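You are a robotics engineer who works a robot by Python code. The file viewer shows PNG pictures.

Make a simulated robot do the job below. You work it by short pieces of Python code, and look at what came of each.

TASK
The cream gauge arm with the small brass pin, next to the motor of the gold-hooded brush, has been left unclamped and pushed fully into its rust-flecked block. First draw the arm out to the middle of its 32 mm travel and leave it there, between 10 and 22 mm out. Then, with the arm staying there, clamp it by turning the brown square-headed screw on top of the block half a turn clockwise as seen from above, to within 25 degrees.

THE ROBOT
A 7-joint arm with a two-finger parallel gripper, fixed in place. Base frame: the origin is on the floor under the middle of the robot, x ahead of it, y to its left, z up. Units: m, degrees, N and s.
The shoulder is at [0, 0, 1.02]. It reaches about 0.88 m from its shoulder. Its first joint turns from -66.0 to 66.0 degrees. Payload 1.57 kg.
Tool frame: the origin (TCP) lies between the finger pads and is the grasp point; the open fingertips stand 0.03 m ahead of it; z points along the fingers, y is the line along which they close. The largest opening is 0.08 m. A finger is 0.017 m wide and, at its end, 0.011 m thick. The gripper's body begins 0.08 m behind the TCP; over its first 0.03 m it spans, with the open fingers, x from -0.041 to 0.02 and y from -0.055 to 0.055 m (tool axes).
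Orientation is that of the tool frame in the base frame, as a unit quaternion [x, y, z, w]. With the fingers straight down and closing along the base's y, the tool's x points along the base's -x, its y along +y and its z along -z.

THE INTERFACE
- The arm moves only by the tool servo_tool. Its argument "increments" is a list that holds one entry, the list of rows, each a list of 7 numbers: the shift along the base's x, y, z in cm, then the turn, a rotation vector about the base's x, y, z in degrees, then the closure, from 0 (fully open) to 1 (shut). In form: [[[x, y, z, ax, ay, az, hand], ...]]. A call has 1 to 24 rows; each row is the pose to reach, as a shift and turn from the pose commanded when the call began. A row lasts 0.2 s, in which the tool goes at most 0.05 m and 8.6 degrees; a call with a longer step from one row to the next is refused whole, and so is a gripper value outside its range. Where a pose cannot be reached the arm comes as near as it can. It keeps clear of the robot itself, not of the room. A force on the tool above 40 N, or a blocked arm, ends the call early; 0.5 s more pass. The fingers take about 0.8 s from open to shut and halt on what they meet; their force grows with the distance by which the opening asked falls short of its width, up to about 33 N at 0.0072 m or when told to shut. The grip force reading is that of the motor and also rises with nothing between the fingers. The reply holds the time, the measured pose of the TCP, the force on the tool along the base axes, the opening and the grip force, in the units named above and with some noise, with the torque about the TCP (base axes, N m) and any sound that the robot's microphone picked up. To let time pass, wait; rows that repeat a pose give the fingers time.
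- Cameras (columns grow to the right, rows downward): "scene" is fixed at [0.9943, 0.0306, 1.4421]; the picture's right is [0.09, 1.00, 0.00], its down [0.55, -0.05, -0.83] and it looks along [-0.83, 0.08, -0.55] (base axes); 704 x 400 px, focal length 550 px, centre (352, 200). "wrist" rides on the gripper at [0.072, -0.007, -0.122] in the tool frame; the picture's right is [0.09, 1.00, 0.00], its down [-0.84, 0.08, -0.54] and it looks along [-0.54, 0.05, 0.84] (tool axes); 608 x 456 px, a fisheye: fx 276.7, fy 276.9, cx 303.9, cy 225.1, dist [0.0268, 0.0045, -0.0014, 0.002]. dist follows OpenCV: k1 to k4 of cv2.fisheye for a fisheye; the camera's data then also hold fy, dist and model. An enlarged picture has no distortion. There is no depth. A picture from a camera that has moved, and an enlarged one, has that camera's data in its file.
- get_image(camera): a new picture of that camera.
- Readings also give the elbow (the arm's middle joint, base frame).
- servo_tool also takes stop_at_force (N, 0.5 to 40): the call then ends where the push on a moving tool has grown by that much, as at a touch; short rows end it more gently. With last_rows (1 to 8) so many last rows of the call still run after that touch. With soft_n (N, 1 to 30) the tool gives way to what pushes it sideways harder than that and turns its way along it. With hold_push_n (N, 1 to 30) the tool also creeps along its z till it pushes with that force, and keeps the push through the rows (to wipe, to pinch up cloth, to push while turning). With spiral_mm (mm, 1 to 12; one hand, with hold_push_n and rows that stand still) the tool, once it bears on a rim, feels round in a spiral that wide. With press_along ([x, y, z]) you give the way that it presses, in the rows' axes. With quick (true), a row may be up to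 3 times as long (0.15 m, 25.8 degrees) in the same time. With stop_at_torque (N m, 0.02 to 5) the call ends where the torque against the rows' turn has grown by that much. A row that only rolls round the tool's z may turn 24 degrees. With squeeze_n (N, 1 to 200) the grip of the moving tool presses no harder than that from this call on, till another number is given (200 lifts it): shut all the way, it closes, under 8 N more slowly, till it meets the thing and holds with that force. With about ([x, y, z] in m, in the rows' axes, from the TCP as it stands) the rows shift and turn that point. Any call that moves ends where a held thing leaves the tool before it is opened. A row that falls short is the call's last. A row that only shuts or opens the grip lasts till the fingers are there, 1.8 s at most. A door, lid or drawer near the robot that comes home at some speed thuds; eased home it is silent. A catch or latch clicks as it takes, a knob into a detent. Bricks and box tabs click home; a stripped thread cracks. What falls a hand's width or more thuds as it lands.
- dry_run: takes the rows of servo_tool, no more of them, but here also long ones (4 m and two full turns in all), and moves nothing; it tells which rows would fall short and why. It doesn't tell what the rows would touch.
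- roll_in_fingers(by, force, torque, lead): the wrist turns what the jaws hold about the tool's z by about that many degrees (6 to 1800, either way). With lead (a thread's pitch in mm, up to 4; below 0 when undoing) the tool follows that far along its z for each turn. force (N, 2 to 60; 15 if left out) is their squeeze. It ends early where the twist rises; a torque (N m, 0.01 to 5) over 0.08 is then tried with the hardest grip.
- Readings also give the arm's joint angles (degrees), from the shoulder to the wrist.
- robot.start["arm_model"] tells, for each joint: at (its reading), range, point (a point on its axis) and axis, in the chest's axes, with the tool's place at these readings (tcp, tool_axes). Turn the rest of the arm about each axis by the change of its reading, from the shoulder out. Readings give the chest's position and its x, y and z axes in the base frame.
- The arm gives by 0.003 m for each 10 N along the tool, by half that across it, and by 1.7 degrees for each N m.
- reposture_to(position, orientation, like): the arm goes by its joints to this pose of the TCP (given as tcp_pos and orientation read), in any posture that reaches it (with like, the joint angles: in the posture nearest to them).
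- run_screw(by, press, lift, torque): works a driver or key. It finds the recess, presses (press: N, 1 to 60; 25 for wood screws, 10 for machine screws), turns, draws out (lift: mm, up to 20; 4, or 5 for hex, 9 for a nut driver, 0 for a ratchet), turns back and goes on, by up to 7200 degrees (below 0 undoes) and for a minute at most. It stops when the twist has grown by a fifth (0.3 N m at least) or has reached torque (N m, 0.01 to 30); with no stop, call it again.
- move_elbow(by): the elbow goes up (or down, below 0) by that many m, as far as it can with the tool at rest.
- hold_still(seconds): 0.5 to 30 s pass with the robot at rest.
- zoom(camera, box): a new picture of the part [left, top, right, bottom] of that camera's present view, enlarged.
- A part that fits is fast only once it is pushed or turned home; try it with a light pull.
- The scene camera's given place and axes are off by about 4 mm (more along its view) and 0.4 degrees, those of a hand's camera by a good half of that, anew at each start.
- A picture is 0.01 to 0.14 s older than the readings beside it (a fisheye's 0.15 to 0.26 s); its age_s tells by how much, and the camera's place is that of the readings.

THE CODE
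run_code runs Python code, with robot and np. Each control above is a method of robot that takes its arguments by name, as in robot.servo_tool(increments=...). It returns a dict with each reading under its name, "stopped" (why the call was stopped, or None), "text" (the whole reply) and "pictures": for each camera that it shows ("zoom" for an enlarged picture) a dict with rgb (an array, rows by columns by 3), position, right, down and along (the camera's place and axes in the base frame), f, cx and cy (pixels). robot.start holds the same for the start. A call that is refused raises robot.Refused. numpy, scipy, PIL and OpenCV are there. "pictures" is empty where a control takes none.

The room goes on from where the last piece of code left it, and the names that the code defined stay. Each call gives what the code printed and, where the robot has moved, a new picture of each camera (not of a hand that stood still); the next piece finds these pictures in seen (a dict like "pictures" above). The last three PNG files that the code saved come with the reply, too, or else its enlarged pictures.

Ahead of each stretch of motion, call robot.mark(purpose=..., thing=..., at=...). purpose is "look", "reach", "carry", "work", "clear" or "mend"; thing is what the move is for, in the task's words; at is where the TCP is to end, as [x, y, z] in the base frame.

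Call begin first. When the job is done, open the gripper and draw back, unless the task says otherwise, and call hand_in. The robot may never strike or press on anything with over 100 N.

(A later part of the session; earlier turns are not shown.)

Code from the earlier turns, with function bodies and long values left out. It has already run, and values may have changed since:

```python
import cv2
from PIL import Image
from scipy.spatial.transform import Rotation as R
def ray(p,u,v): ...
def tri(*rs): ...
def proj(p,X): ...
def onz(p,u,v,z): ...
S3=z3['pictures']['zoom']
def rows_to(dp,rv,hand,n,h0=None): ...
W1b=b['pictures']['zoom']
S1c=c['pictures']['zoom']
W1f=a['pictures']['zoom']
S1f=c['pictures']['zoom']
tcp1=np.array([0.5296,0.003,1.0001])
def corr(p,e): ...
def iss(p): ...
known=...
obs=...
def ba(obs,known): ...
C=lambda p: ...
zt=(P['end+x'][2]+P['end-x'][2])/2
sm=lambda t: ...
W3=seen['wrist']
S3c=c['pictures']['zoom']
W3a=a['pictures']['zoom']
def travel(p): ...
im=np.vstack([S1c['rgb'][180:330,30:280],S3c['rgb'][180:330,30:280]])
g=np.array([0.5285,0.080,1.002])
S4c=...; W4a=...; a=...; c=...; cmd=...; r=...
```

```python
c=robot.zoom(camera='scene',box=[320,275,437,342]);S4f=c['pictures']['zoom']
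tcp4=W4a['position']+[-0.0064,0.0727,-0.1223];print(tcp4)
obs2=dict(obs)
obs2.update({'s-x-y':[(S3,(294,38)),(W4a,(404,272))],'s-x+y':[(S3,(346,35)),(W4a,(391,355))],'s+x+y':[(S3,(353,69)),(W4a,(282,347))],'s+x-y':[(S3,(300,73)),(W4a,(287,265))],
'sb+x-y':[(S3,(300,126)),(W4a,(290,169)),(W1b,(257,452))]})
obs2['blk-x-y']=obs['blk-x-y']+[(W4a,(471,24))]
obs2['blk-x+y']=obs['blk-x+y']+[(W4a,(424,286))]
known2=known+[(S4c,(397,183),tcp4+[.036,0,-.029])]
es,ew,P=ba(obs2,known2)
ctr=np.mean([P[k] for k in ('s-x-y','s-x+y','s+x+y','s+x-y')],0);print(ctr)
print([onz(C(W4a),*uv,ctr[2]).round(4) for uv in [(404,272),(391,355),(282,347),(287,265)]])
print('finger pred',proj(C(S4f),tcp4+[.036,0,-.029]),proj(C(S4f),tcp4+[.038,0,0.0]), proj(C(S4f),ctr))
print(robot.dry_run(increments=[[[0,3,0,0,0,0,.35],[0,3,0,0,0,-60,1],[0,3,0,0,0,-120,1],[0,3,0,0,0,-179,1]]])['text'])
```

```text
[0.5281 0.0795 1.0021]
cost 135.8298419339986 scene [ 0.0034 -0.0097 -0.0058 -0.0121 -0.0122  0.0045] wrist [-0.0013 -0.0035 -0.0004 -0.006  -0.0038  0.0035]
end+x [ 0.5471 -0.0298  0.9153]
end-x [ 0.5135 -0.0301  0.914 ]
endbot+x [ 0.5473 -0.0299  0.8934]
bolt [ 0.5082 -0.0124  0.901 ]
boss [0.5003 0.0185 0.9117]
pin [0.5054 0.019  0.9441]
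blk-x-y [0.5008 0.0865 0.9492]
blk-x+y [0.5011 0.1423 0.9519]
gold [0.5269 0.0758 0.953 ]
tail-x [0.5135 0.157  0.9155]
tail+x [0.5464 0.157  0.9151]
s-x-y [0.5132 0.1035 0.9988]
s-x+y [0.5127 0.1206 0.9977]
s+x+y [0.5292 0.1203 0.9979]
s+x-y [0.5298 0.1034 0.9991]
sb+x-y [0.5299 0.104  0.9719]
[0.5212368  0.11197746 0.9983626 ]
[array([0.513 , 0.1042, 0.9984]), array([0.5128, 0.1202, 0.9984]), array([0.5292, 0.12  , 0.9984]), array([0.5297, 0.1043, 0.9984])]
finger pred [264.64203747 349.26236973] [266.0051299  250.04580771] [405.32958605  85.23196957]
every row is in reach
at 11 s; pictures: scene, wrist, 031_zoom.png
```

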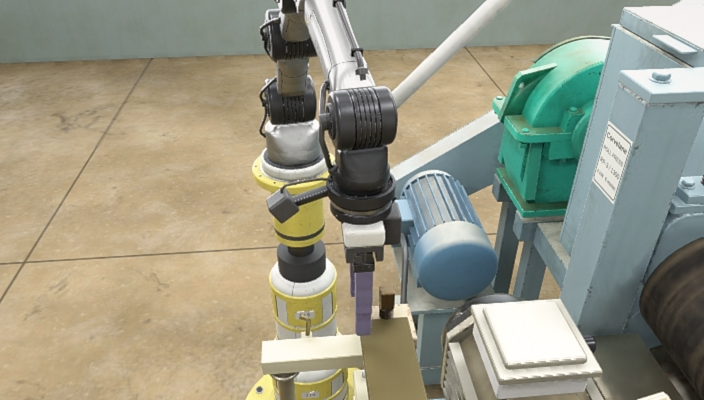

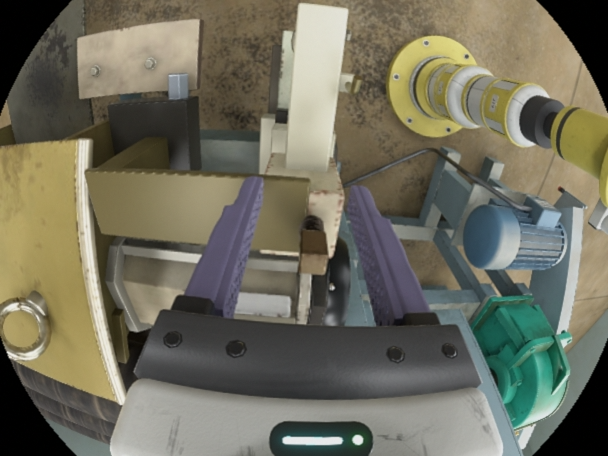

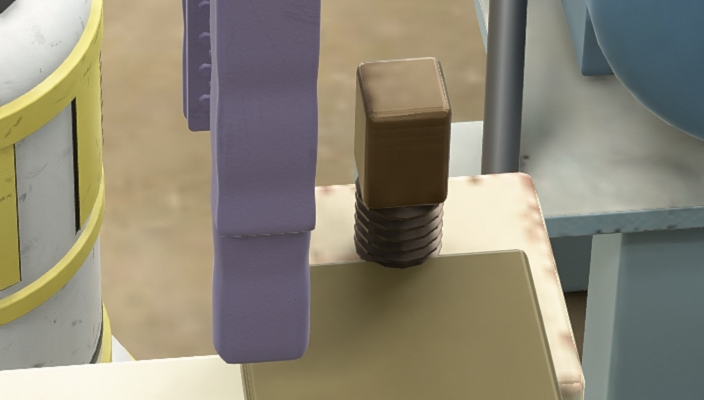

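```python
for n in obs2:
    print(n,[((proj(C(p),P[n])-uv)*((P[n]-p['position'])@p['along'])/p['f']*1000).round(1) for p,uv in obs2[n]])
for p,uv,X in known2: print(((proj(C(p),X)-uv)*((X-p['position'])@p['along'])/p['f']*1000).round(1))
a=robot.zoom(camera='wrist',box=[234,150,374,290]);W4b=a['pictures']['zoom'];print({k:v for k,v in W4b.items() if k!='rgb'})
for sx in (1,-1):
    for sy in (1,-1):
        X=tcp4+[sx*0.026,sy*0.0085,-0.03];print(sx,sy,proj(W4b,X).round(1),proj(S4f,X).round(1))
```

```text
end+x [array([-0.8,  0.1]), array([0.2, 0.1]), array([0.4, 0.3])]
end-x [array([-0.6,  0.8]), array([0.2, 0.4]), array([-0.3,  0. ])]
endbot+x [array([-0.2,  0.1]), array([0. , 0.1])]
bolt [array([-1. , -1.1]), array([-0.6,  0.5])]
boss [array([-0.6,  0.7]), array([-0.1,  0.5]), array([-0.5, -0.5])]
pin [array([-1.3,  1.1]), array([0.1, 0.7]), array([-0.1, -0.3])]
blk-x-y [array([1.7, 1. ]), array([1.2, 1.8]), array([-0.7, -1.9])]
blk-x+y [array([-1.3, -0.4]), array([0.4, 2.3]), array([ 1. , -0.8]), array([-0.8, -2. ])]
gold [array([-0.9,  1.4]), array([0.3, 0.6])]
tail-x [array([0.2, 0. ]), array([-0.1, -0. ])]
tail+x [array([-0.4, -0. ]), array([0.3, 0.1])]
s-x-y [array([ 0.5, -0.7]), array([-0.1, -0.3])]
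s-x+y [array([ 0.3, -0.4]), array([-0.1, -0.1])]
s+x+y [array([ 0.2, -0.2]), array([-0. , -0.1])]
s+x-y [array([ 0.6, -0.7]), array([-0.1, -0.3])]
sb+x-y [array([0.7, 1.6]), array([-0.4, -1.5]), array([1. , 1.8])]
[0.8 0.2]
[0.8 0.4]
[-0.7 -0.5]
[-0.9 -0.6]
[ 1.4 -2.5]
[ 0.4 -1.6]
{'position': array([0.5345, 0.0068, 1.1244]), 'right': array([-0.9958, -0.092 ,  0.0014]), 'down': array([-0.0766,  0.8375,  0.5411]), 'along': array([-0.0509,  0.5387, -0.841 ]), 'f': 1150.6, 'cx': 303.6, 'cy': 326.6, 'age_s': 0.223}
1 1 [120.4 219.5] [277.8 309.4]
1 -1 [121.1 112.1] [189.6 315.6]
-1 1 [466.6 247.5] [248.8 121. ]
-1 -1 [486.7 143.4] [166.2 126.4]
at 11 s; pictures: 034_zoom.png
```

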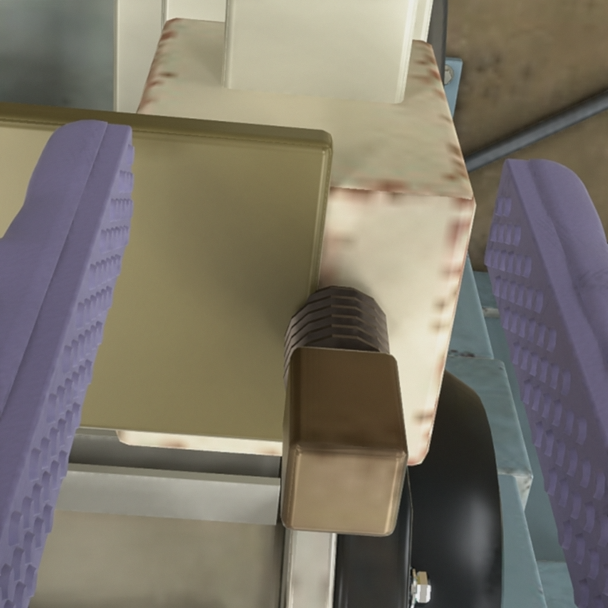

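```python
obs3=dict(obs)
obs3.update({'s-x-y':[(S4f,(356,63)),(W4b,(408,452))],'s-x+y':[(S4f,(440,57)),(W4b,(394,537))],'s+x+y':[(S4f,(451,111)),(W4b,(282,529))],'s+x-y':[(S4f,(365,117)),(W4b,(288,444))],
'sb+x-y':[(S4f,(365,208)),(W4b,(291,347)),(W1b,(257,452))]})
obs3['blk-x-y']=obs['blk-x-y']+[(W4b,(476,198))]
obs3['blk-x+y']=obs['blk-x+y']+[(W4b,(428,466))]
obs3['gold']=obs['gold']+[(W4b,(334,145))]
k=0.0407;k2=0.02675
known3=[(W1f,(123,290),tcp1+[k,-.0085,-.03]),(W1f,(126,360),tcp1+[k,.0085,-.03]),(W1f,(502,323),tcp1+[-k,-.0085,-.03]),(W1f,(486,391),tcp1+[-k,.0085,-.03]),
(W4b,(131,126),tcp4+[k2,-.0085,-.03]),(W4b,(128,238),tcp4+[k2,.0085,-.03]),(W4b,(506,159),tcp4+[-k2,-.0085,-.03]),(W4b,(485,266),tcp4+[-k2,.0085,-.03]),
(S1f,(335,374),tcp1+[.051,0,-.029]),(S4f,(262,361),tcp4+[.037,0,-.029]),(S4f,(188,131),tcp4+[-k2,-.0085,-.03])]
es,ew,P=ba(obs3,known3)
ctr=np.mean([P[k] for k in ('s-x-y','s-x+y','s+x+y','s+x-y')],0);print(ctr)
for n in obs3:
    print(n,[((proj(C(p),P[n])-uv)*((P[n]-p['position'])@p['along'])/p['f']*1000).round(1) for p,uv in obs3[n]])
for p,uv,X in known3: print(((proj(C(p),X)-uv)*((X-p['position'])@p['along'])/p['f']*1000).round(1))
loc={n:[o for o in obs3[n] if o[0] is S4f or o[0] is W4b] for n in obs3 if n.startswith('s')}
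e1,e2,P2=ba(loc,[q for q in known3 if q[0] is S4f or q[0] is W4b])
print(np.mean([P2[k] for k in ('s-x-y','s-x+y','s+x+y','s+x-y')],0))
```

```text
cost 140.92366081108625 scene [ 0.0046 -0.0092 -0.0095 -0.01   -0.0138  0.0033] wrist [-0.0017 -0.0029 -0.002  -0.0038 -0.0023  0.0023]
end+x [ 0.5473 -0.0301  0.915 ]
end-x [ 0.5136 -0.0305  0.9139]
endbot+x [ 0.5475 -0.0303  0.8932]
bolt [ 0.5082 -0.0127  0.9009]
boss [0.5001 0.0184 0.9117]
pin [0.5053 0.0188 0.9443]
blk-x-y [0.5006 0.0865 0.9494]
blk-x+y [0.5008 0.1425 0.9522]
gold [0.5256 0.0781 0.9521]
tail-x [0.5132 0.1574 0.9157]
tail+x [0.5462 0.1575 0.9151]
s-x-y [0.5128 0.1041 0.9987]
s-x+y [0.5125 0.1209 0.9981]
s+x+y [0.5291 0.1204 0.9987]
s+x-y [0.5297 0.1035 0.9996]
sb+x-y [0.5299 0.1044 0.972 ]
[0.5210395  0.11223569 0.99873482]
end+x [array([-0.9,  0.3]), array([0.2, 0.2]), array([0.3, 0.3])]
end-x [array([-0.7,  0.9]), array([0.1, 0.5]), array([-0.4, -0.1])]
endbot+x [array([-0.5,  0.2]), array([0.1, 0.2])]
bolt [array([-1.1, -1.2]), array([-0.7,  0.6])]
boss [array([-0.7,  0.7]), array([-0.2,  0.6]), array([-0.5, -0.6])]
pin [array([-1.4,  1. ]), array([0. , 0.7]), array([-0.1, -0.4])]
blk-x-y [array([1.4, 1. ]), array([1.2, 1.6]), array([-0.8, -1.6])]
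blk-x+y [array([-1.6, -0.4]), array([0.4, 2.2]), array([ 1.1, -0.9]), array([-0.9, -1.8])]
gold [array([0.9, 1.1]), array([1.3, 1.4]), array([-0.8, -1.3])]
tail-x [array([-0., -0.]), array([0., 0.])]
tail+x [array([-0.7, -0.1]), array([0.5, 0.2])]
s-x-y [array([ 0.5, -0.7]), array([-0.1, -0.3])]
s-x+y [array([ 0.2, -0.4]), array([-0.1, -0.1])]
s+x+y [array([ 0., -0.]), array([-0., -0.])]
s+x-y [array([ 0.3, -0.4]), array([-0.1, -0.1])]
sb+x-y [array([0.7, 1.4]), array([-0.5, -1.4]), array([1. , 1.6])]
[0.6 0.1]
[0.6 0.2]
[-0.4 -0.4]
[-0.6 -0.6]
[0.1 0.6]
[ 0.4 -0.4]
[-0.4  0.3]
[-0.3 -0.5]
[ 1.3 -2. ]
[ 0.2 -1.5]
[ 0.7 -0.9]
cost 3.1584375502969033 scene [-0.002  -0.0005  0.0018  0.0009 -0.0034  0.001 ] wrist [-0.0019 -0.0022  0.0003  0.0011 -0.0006 -0.0004]
s-x-y [0.5129 0.1037 0.9987]
s-x+y [0.5125 0.1203 0.9981]
s+x+y [0.529  0.1197 0.9987]
s+x-y [0.5296 0.1031 0.9997]
sb+x-y [0.5293 0.1037 0.975 ]
[0.5209931  0.11168521 0.99881067]
at 11 s; pictures: none, as the robot has not moved
```

```python
d=np.array([-0.0073,0.0324,0.002]);g=cmd+d
robot.mark(purpose='reach',thing='brown square-headed screw',at=g.tolist())
n=5;rows=[[d[0]*100*sm(i/n/0.7),d[1]*100*sm(i/n),d[2]*100*sm(i/n),0,0,0,0.35] for i in range(1,n+1)]
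rows.append([*(d*100),0,0,0,1.0])
r=robot.servo_tool(increments=[[[float(a) for a in q] for q in rows]]);cmd=g.copy()
print(r['text'])
a=robot.zoom(camera='wrist',box=[234,150,374,290]);W5=a['pictures']['zoom'];print(W5['position'],cmd)
c=robot.zoom(camera='scene',box=[320,275,437,342]);S5f=c['pictures']['zoom']
```

```text
t: 13.0
tcp_pos: [0.5201, 0.1124, 1.0036]
orientation: [-0.707, 0.707, 0.001, -0.001]
contact_force: [0.1, -1.0, -0.7]
wrist_torque: [0.02, 0.0, -0.03]
grip_width: 0.0169
grip_force: 32.8
joint angles: [-12.2, 32.0, 12.6, 63.4, 0.0, 72.0, -77.8]
elbow: [0.2459, 0.053, 1.2907]
joints allow a turn about the tool's z of: [250.0, -90.0]
chest position: [-0.0002, -0.0, 1.02]
chest axes: [[1.0, 0.0, 0.0], [0.0, 1.0, 0.0], [0.0, 0.0, 1.0]]
[0.5275 0.0405 1.1241] [0.5212 0.1124 1.004 ]
at 13 s; pictures: scene, wrist, 036_zoom.png, 037_zoom.png
```

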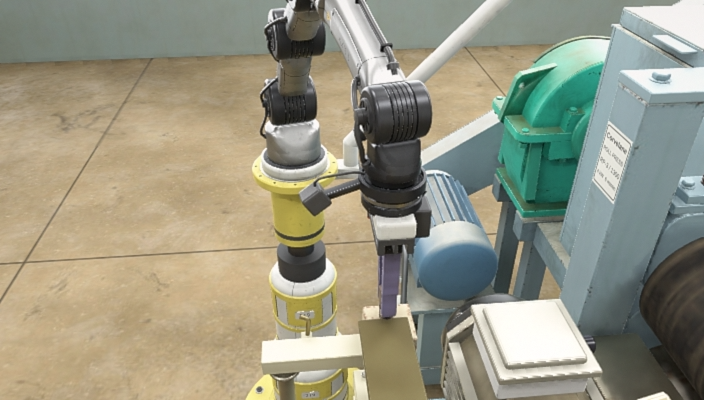

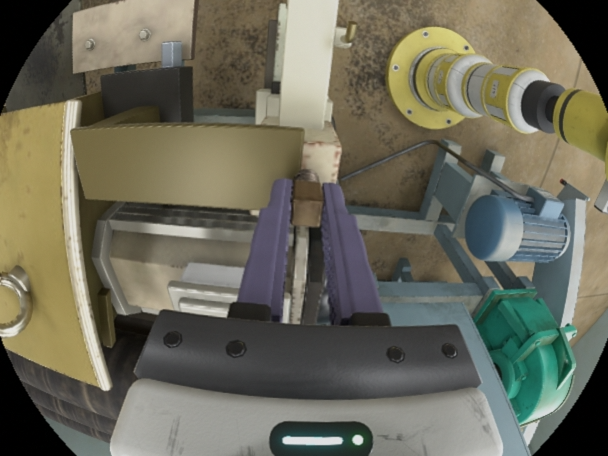

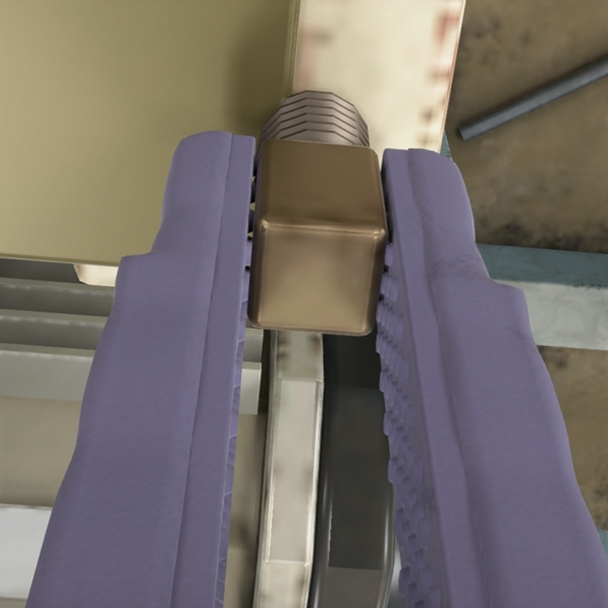

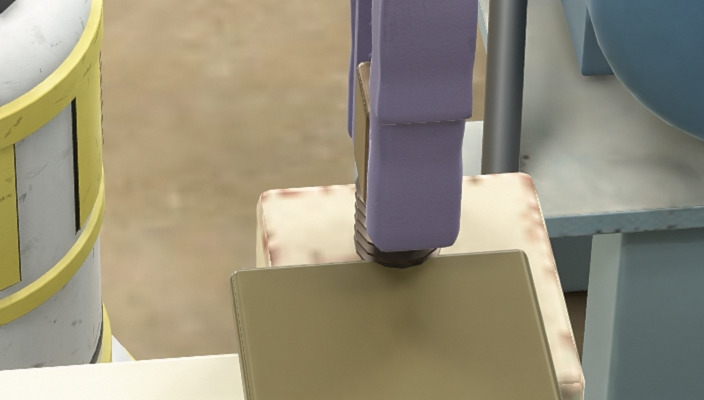

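```python
robot.mark(purpose='work',thing='brown square-headed screw',at=cmd.tolist())
q0=R.from_quat(r['orientation'])
v=np.array([3,7,11]+[13]*9+[12,10,8,6,4,2],float);ang=np.cumsum(v)*180/v.sum()
r=robot.servo_tool(increments=[[[0,0,0,0,0,-float(a),1.0] for a in ang]],stop_at_torque=0.6)
print(r['text'],r['stopped'])
print((R.from_quat(r['orientation'])*q0.inv()).as_rotvec(degrees=True))
a=robot.zoom(camera='wrist',box=[234,150,374,290]);W6=a['pictures']['zoom']
c=robot.zoom(camera='scene',box=[320,275,437,342]);S6f=c['pictures']['zoom']
```

```text
t: 17.8
tcp_pos: [0.5212, 0.1112, 1.0033]
orientation: [0.706, 0.708, 0.0, -0.001]
contact_force: [-0.2, -0.5, -2.4]
wrist_torque: [0.03, -0.05, 0.03]
grip_width: 0.0165
grip_force: 33.2
joint angles: [-12.1, 31.6, 13.3, 63.3, 0.1, 71.7, 101.8]
elbow: [0.2399, 0.0508, 1.2861]
joints allow a turn about the tool's z of: [70.0, -270.0]
chest position: [-0.0001, -0.0, 1.02]
chest axes: [[1.0, 0.0, -0.0001], [0.0, 1.0, 0.0], [0.0001, 0.0, 1.0]] None
[-3.81550639e-01  1.26823763e-01 -1.79837355e+02]
at 18 s; pictures: scene, wrist, 040_zoom.png, 041_zoom.png
```

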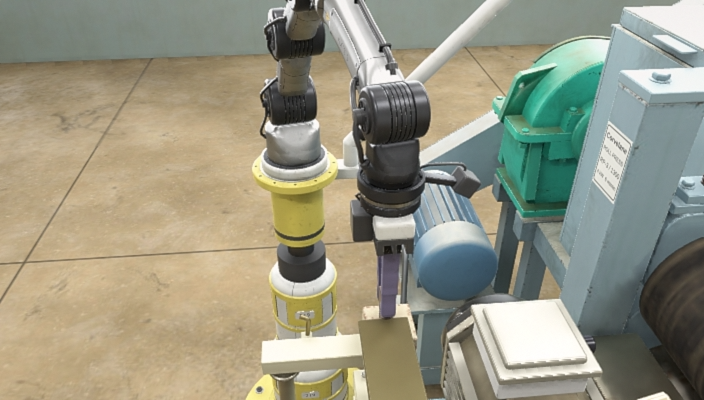

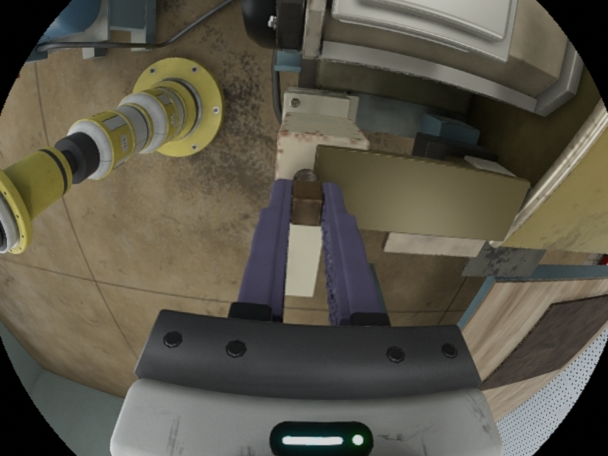

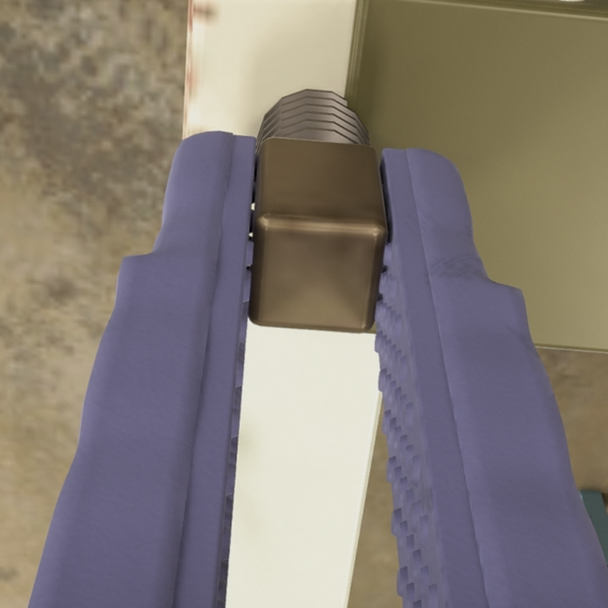

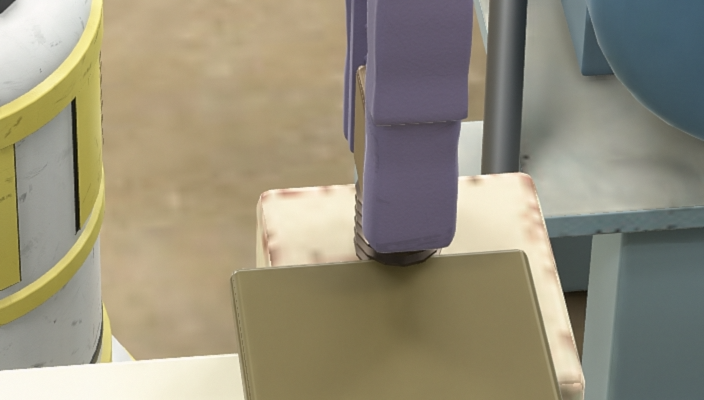

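```python
g=cmd+[0,0,0.11]
robot.mark(purpose='clear',thing='brown square-headed screw',at=g.tolist())
rows=[[0,0,0,0,0,0,0.45]]+[[0,0,float(11*sm(i/7)),0,0,0,float(max(0,0.45*(1-i/3)))] for i in range(1,8)]
r=robot.servo_tool(increments=[rows]);cmd=g.copy()
print(r['text'])
```

```text
t: 20.7
tcp_pos: [0.5201, 0.1126, 1.1122]
orientation: [0.708, 0.706, 0.001, 0.0]
contact_force: [0.5, -0.5, 0.0]
wrist_torque: [0.03, -0.01, 0.0]
grip_width: 0.0796
grip_force: 0.0
joint angles: [-12.2, 34.3, 3.9, 50.9, 0.1, 90.8, 102.4]
elbow: [0.2352, 0.0511, 1.3003]
joints allow a turn about the tool's z of: [70.0, -270.0]
chest position: [-0.0002, -0.0, 1.02]
chest axes: [[1.0, 0.0, 0.0], [0.0, 1.0, 0.0], [0.0, 0.0, 1.0]]
at 21 s; pictures: scene, wrist
```

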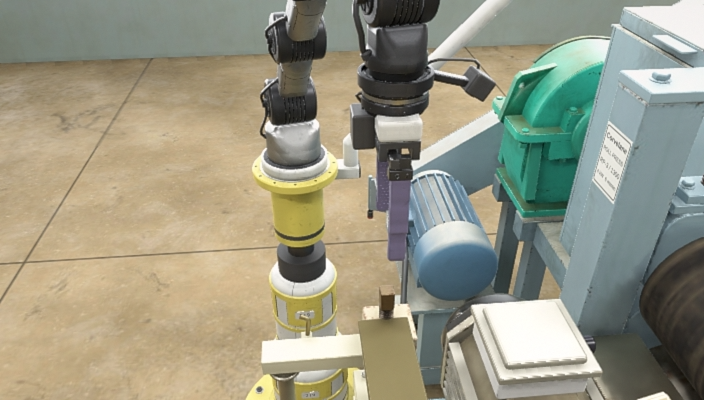

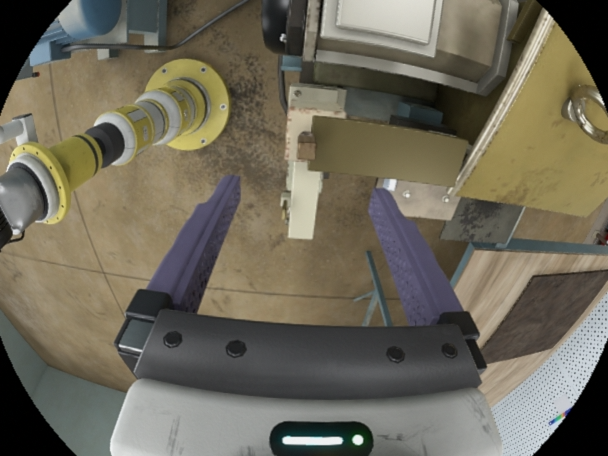

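```python
S7f=robot.zoom(camera='scene',box=[320,275,437,342])['pictures']['zoom']
S7c=robot.zoom(camera='scene',box=[250,280,450,400])['pictures']['zoom']
Image.fromarray(np.hstack([S4f['rgb'][40:280,335:475],S7f['rgb'][40:280,335:475]])).resize((1120,960),Image.LANCZOS).save('head.png')
Image.fromarray(np.vstack([S1c['rgb'],S7c['rgb']])).save('arm.png')
def nrm(a):
    a=cv2.GaussianBlur(cv2.cvtColor(a,cv2.COLOR_RGB2GRAY),(0,0),1.2).astype(float);return np.clip((a-a.mean())/a.std()*50+128,0,255).astype(np.uint8)
Image.fromarray(np.hstack([nrm(W5['rgb'][140:335,255:385]),nrm(W6['rgb'][136:331,255:385])])).resize((1040,780),Image.LANCZOS).save('grip.png')
```

```text
at 21 s; pictures: head.png, arm.png, grip.png
```

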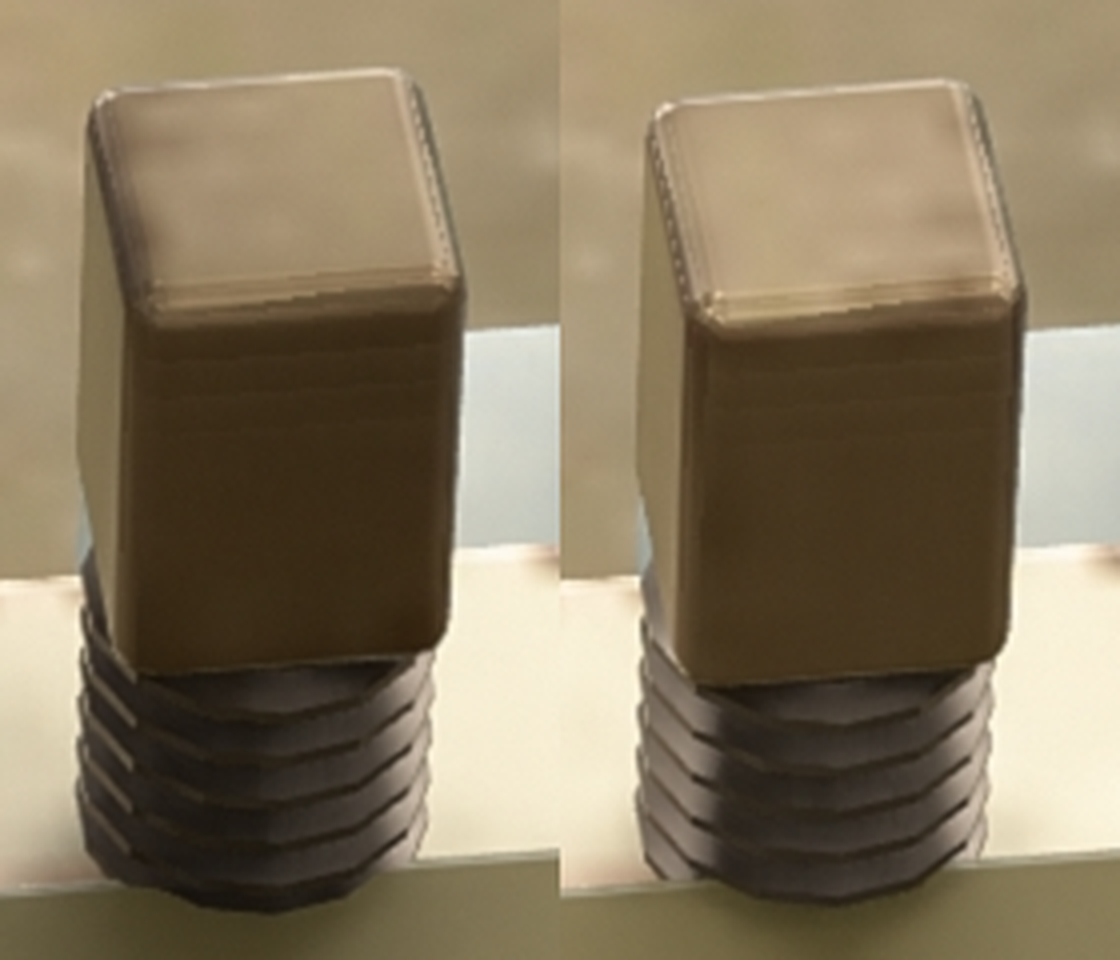

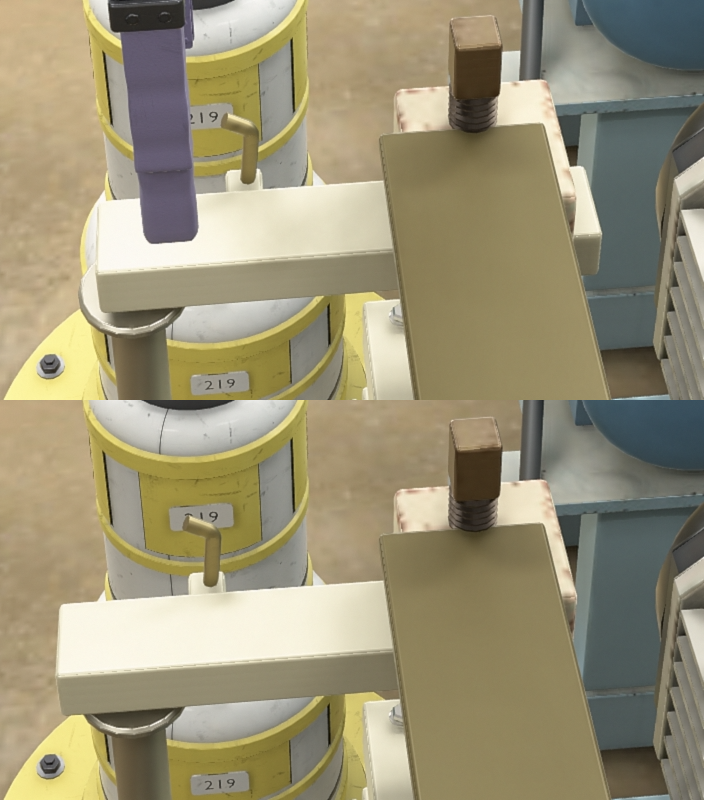

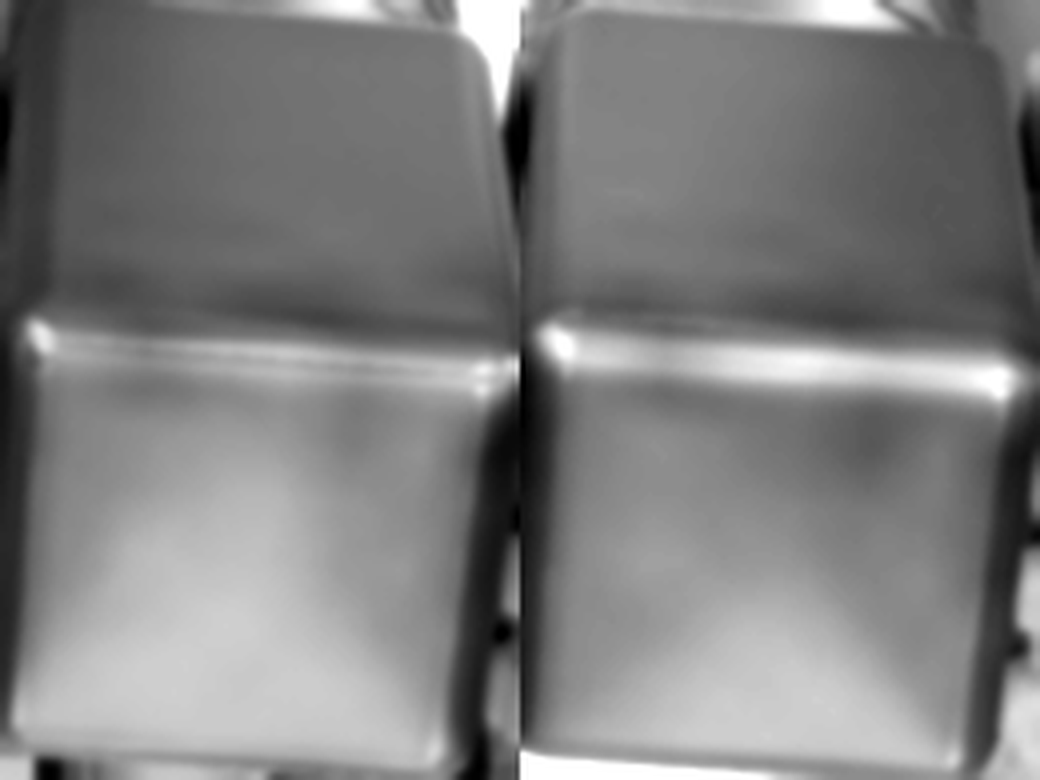

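Request:
hand_in()

```text
Handed in.
```

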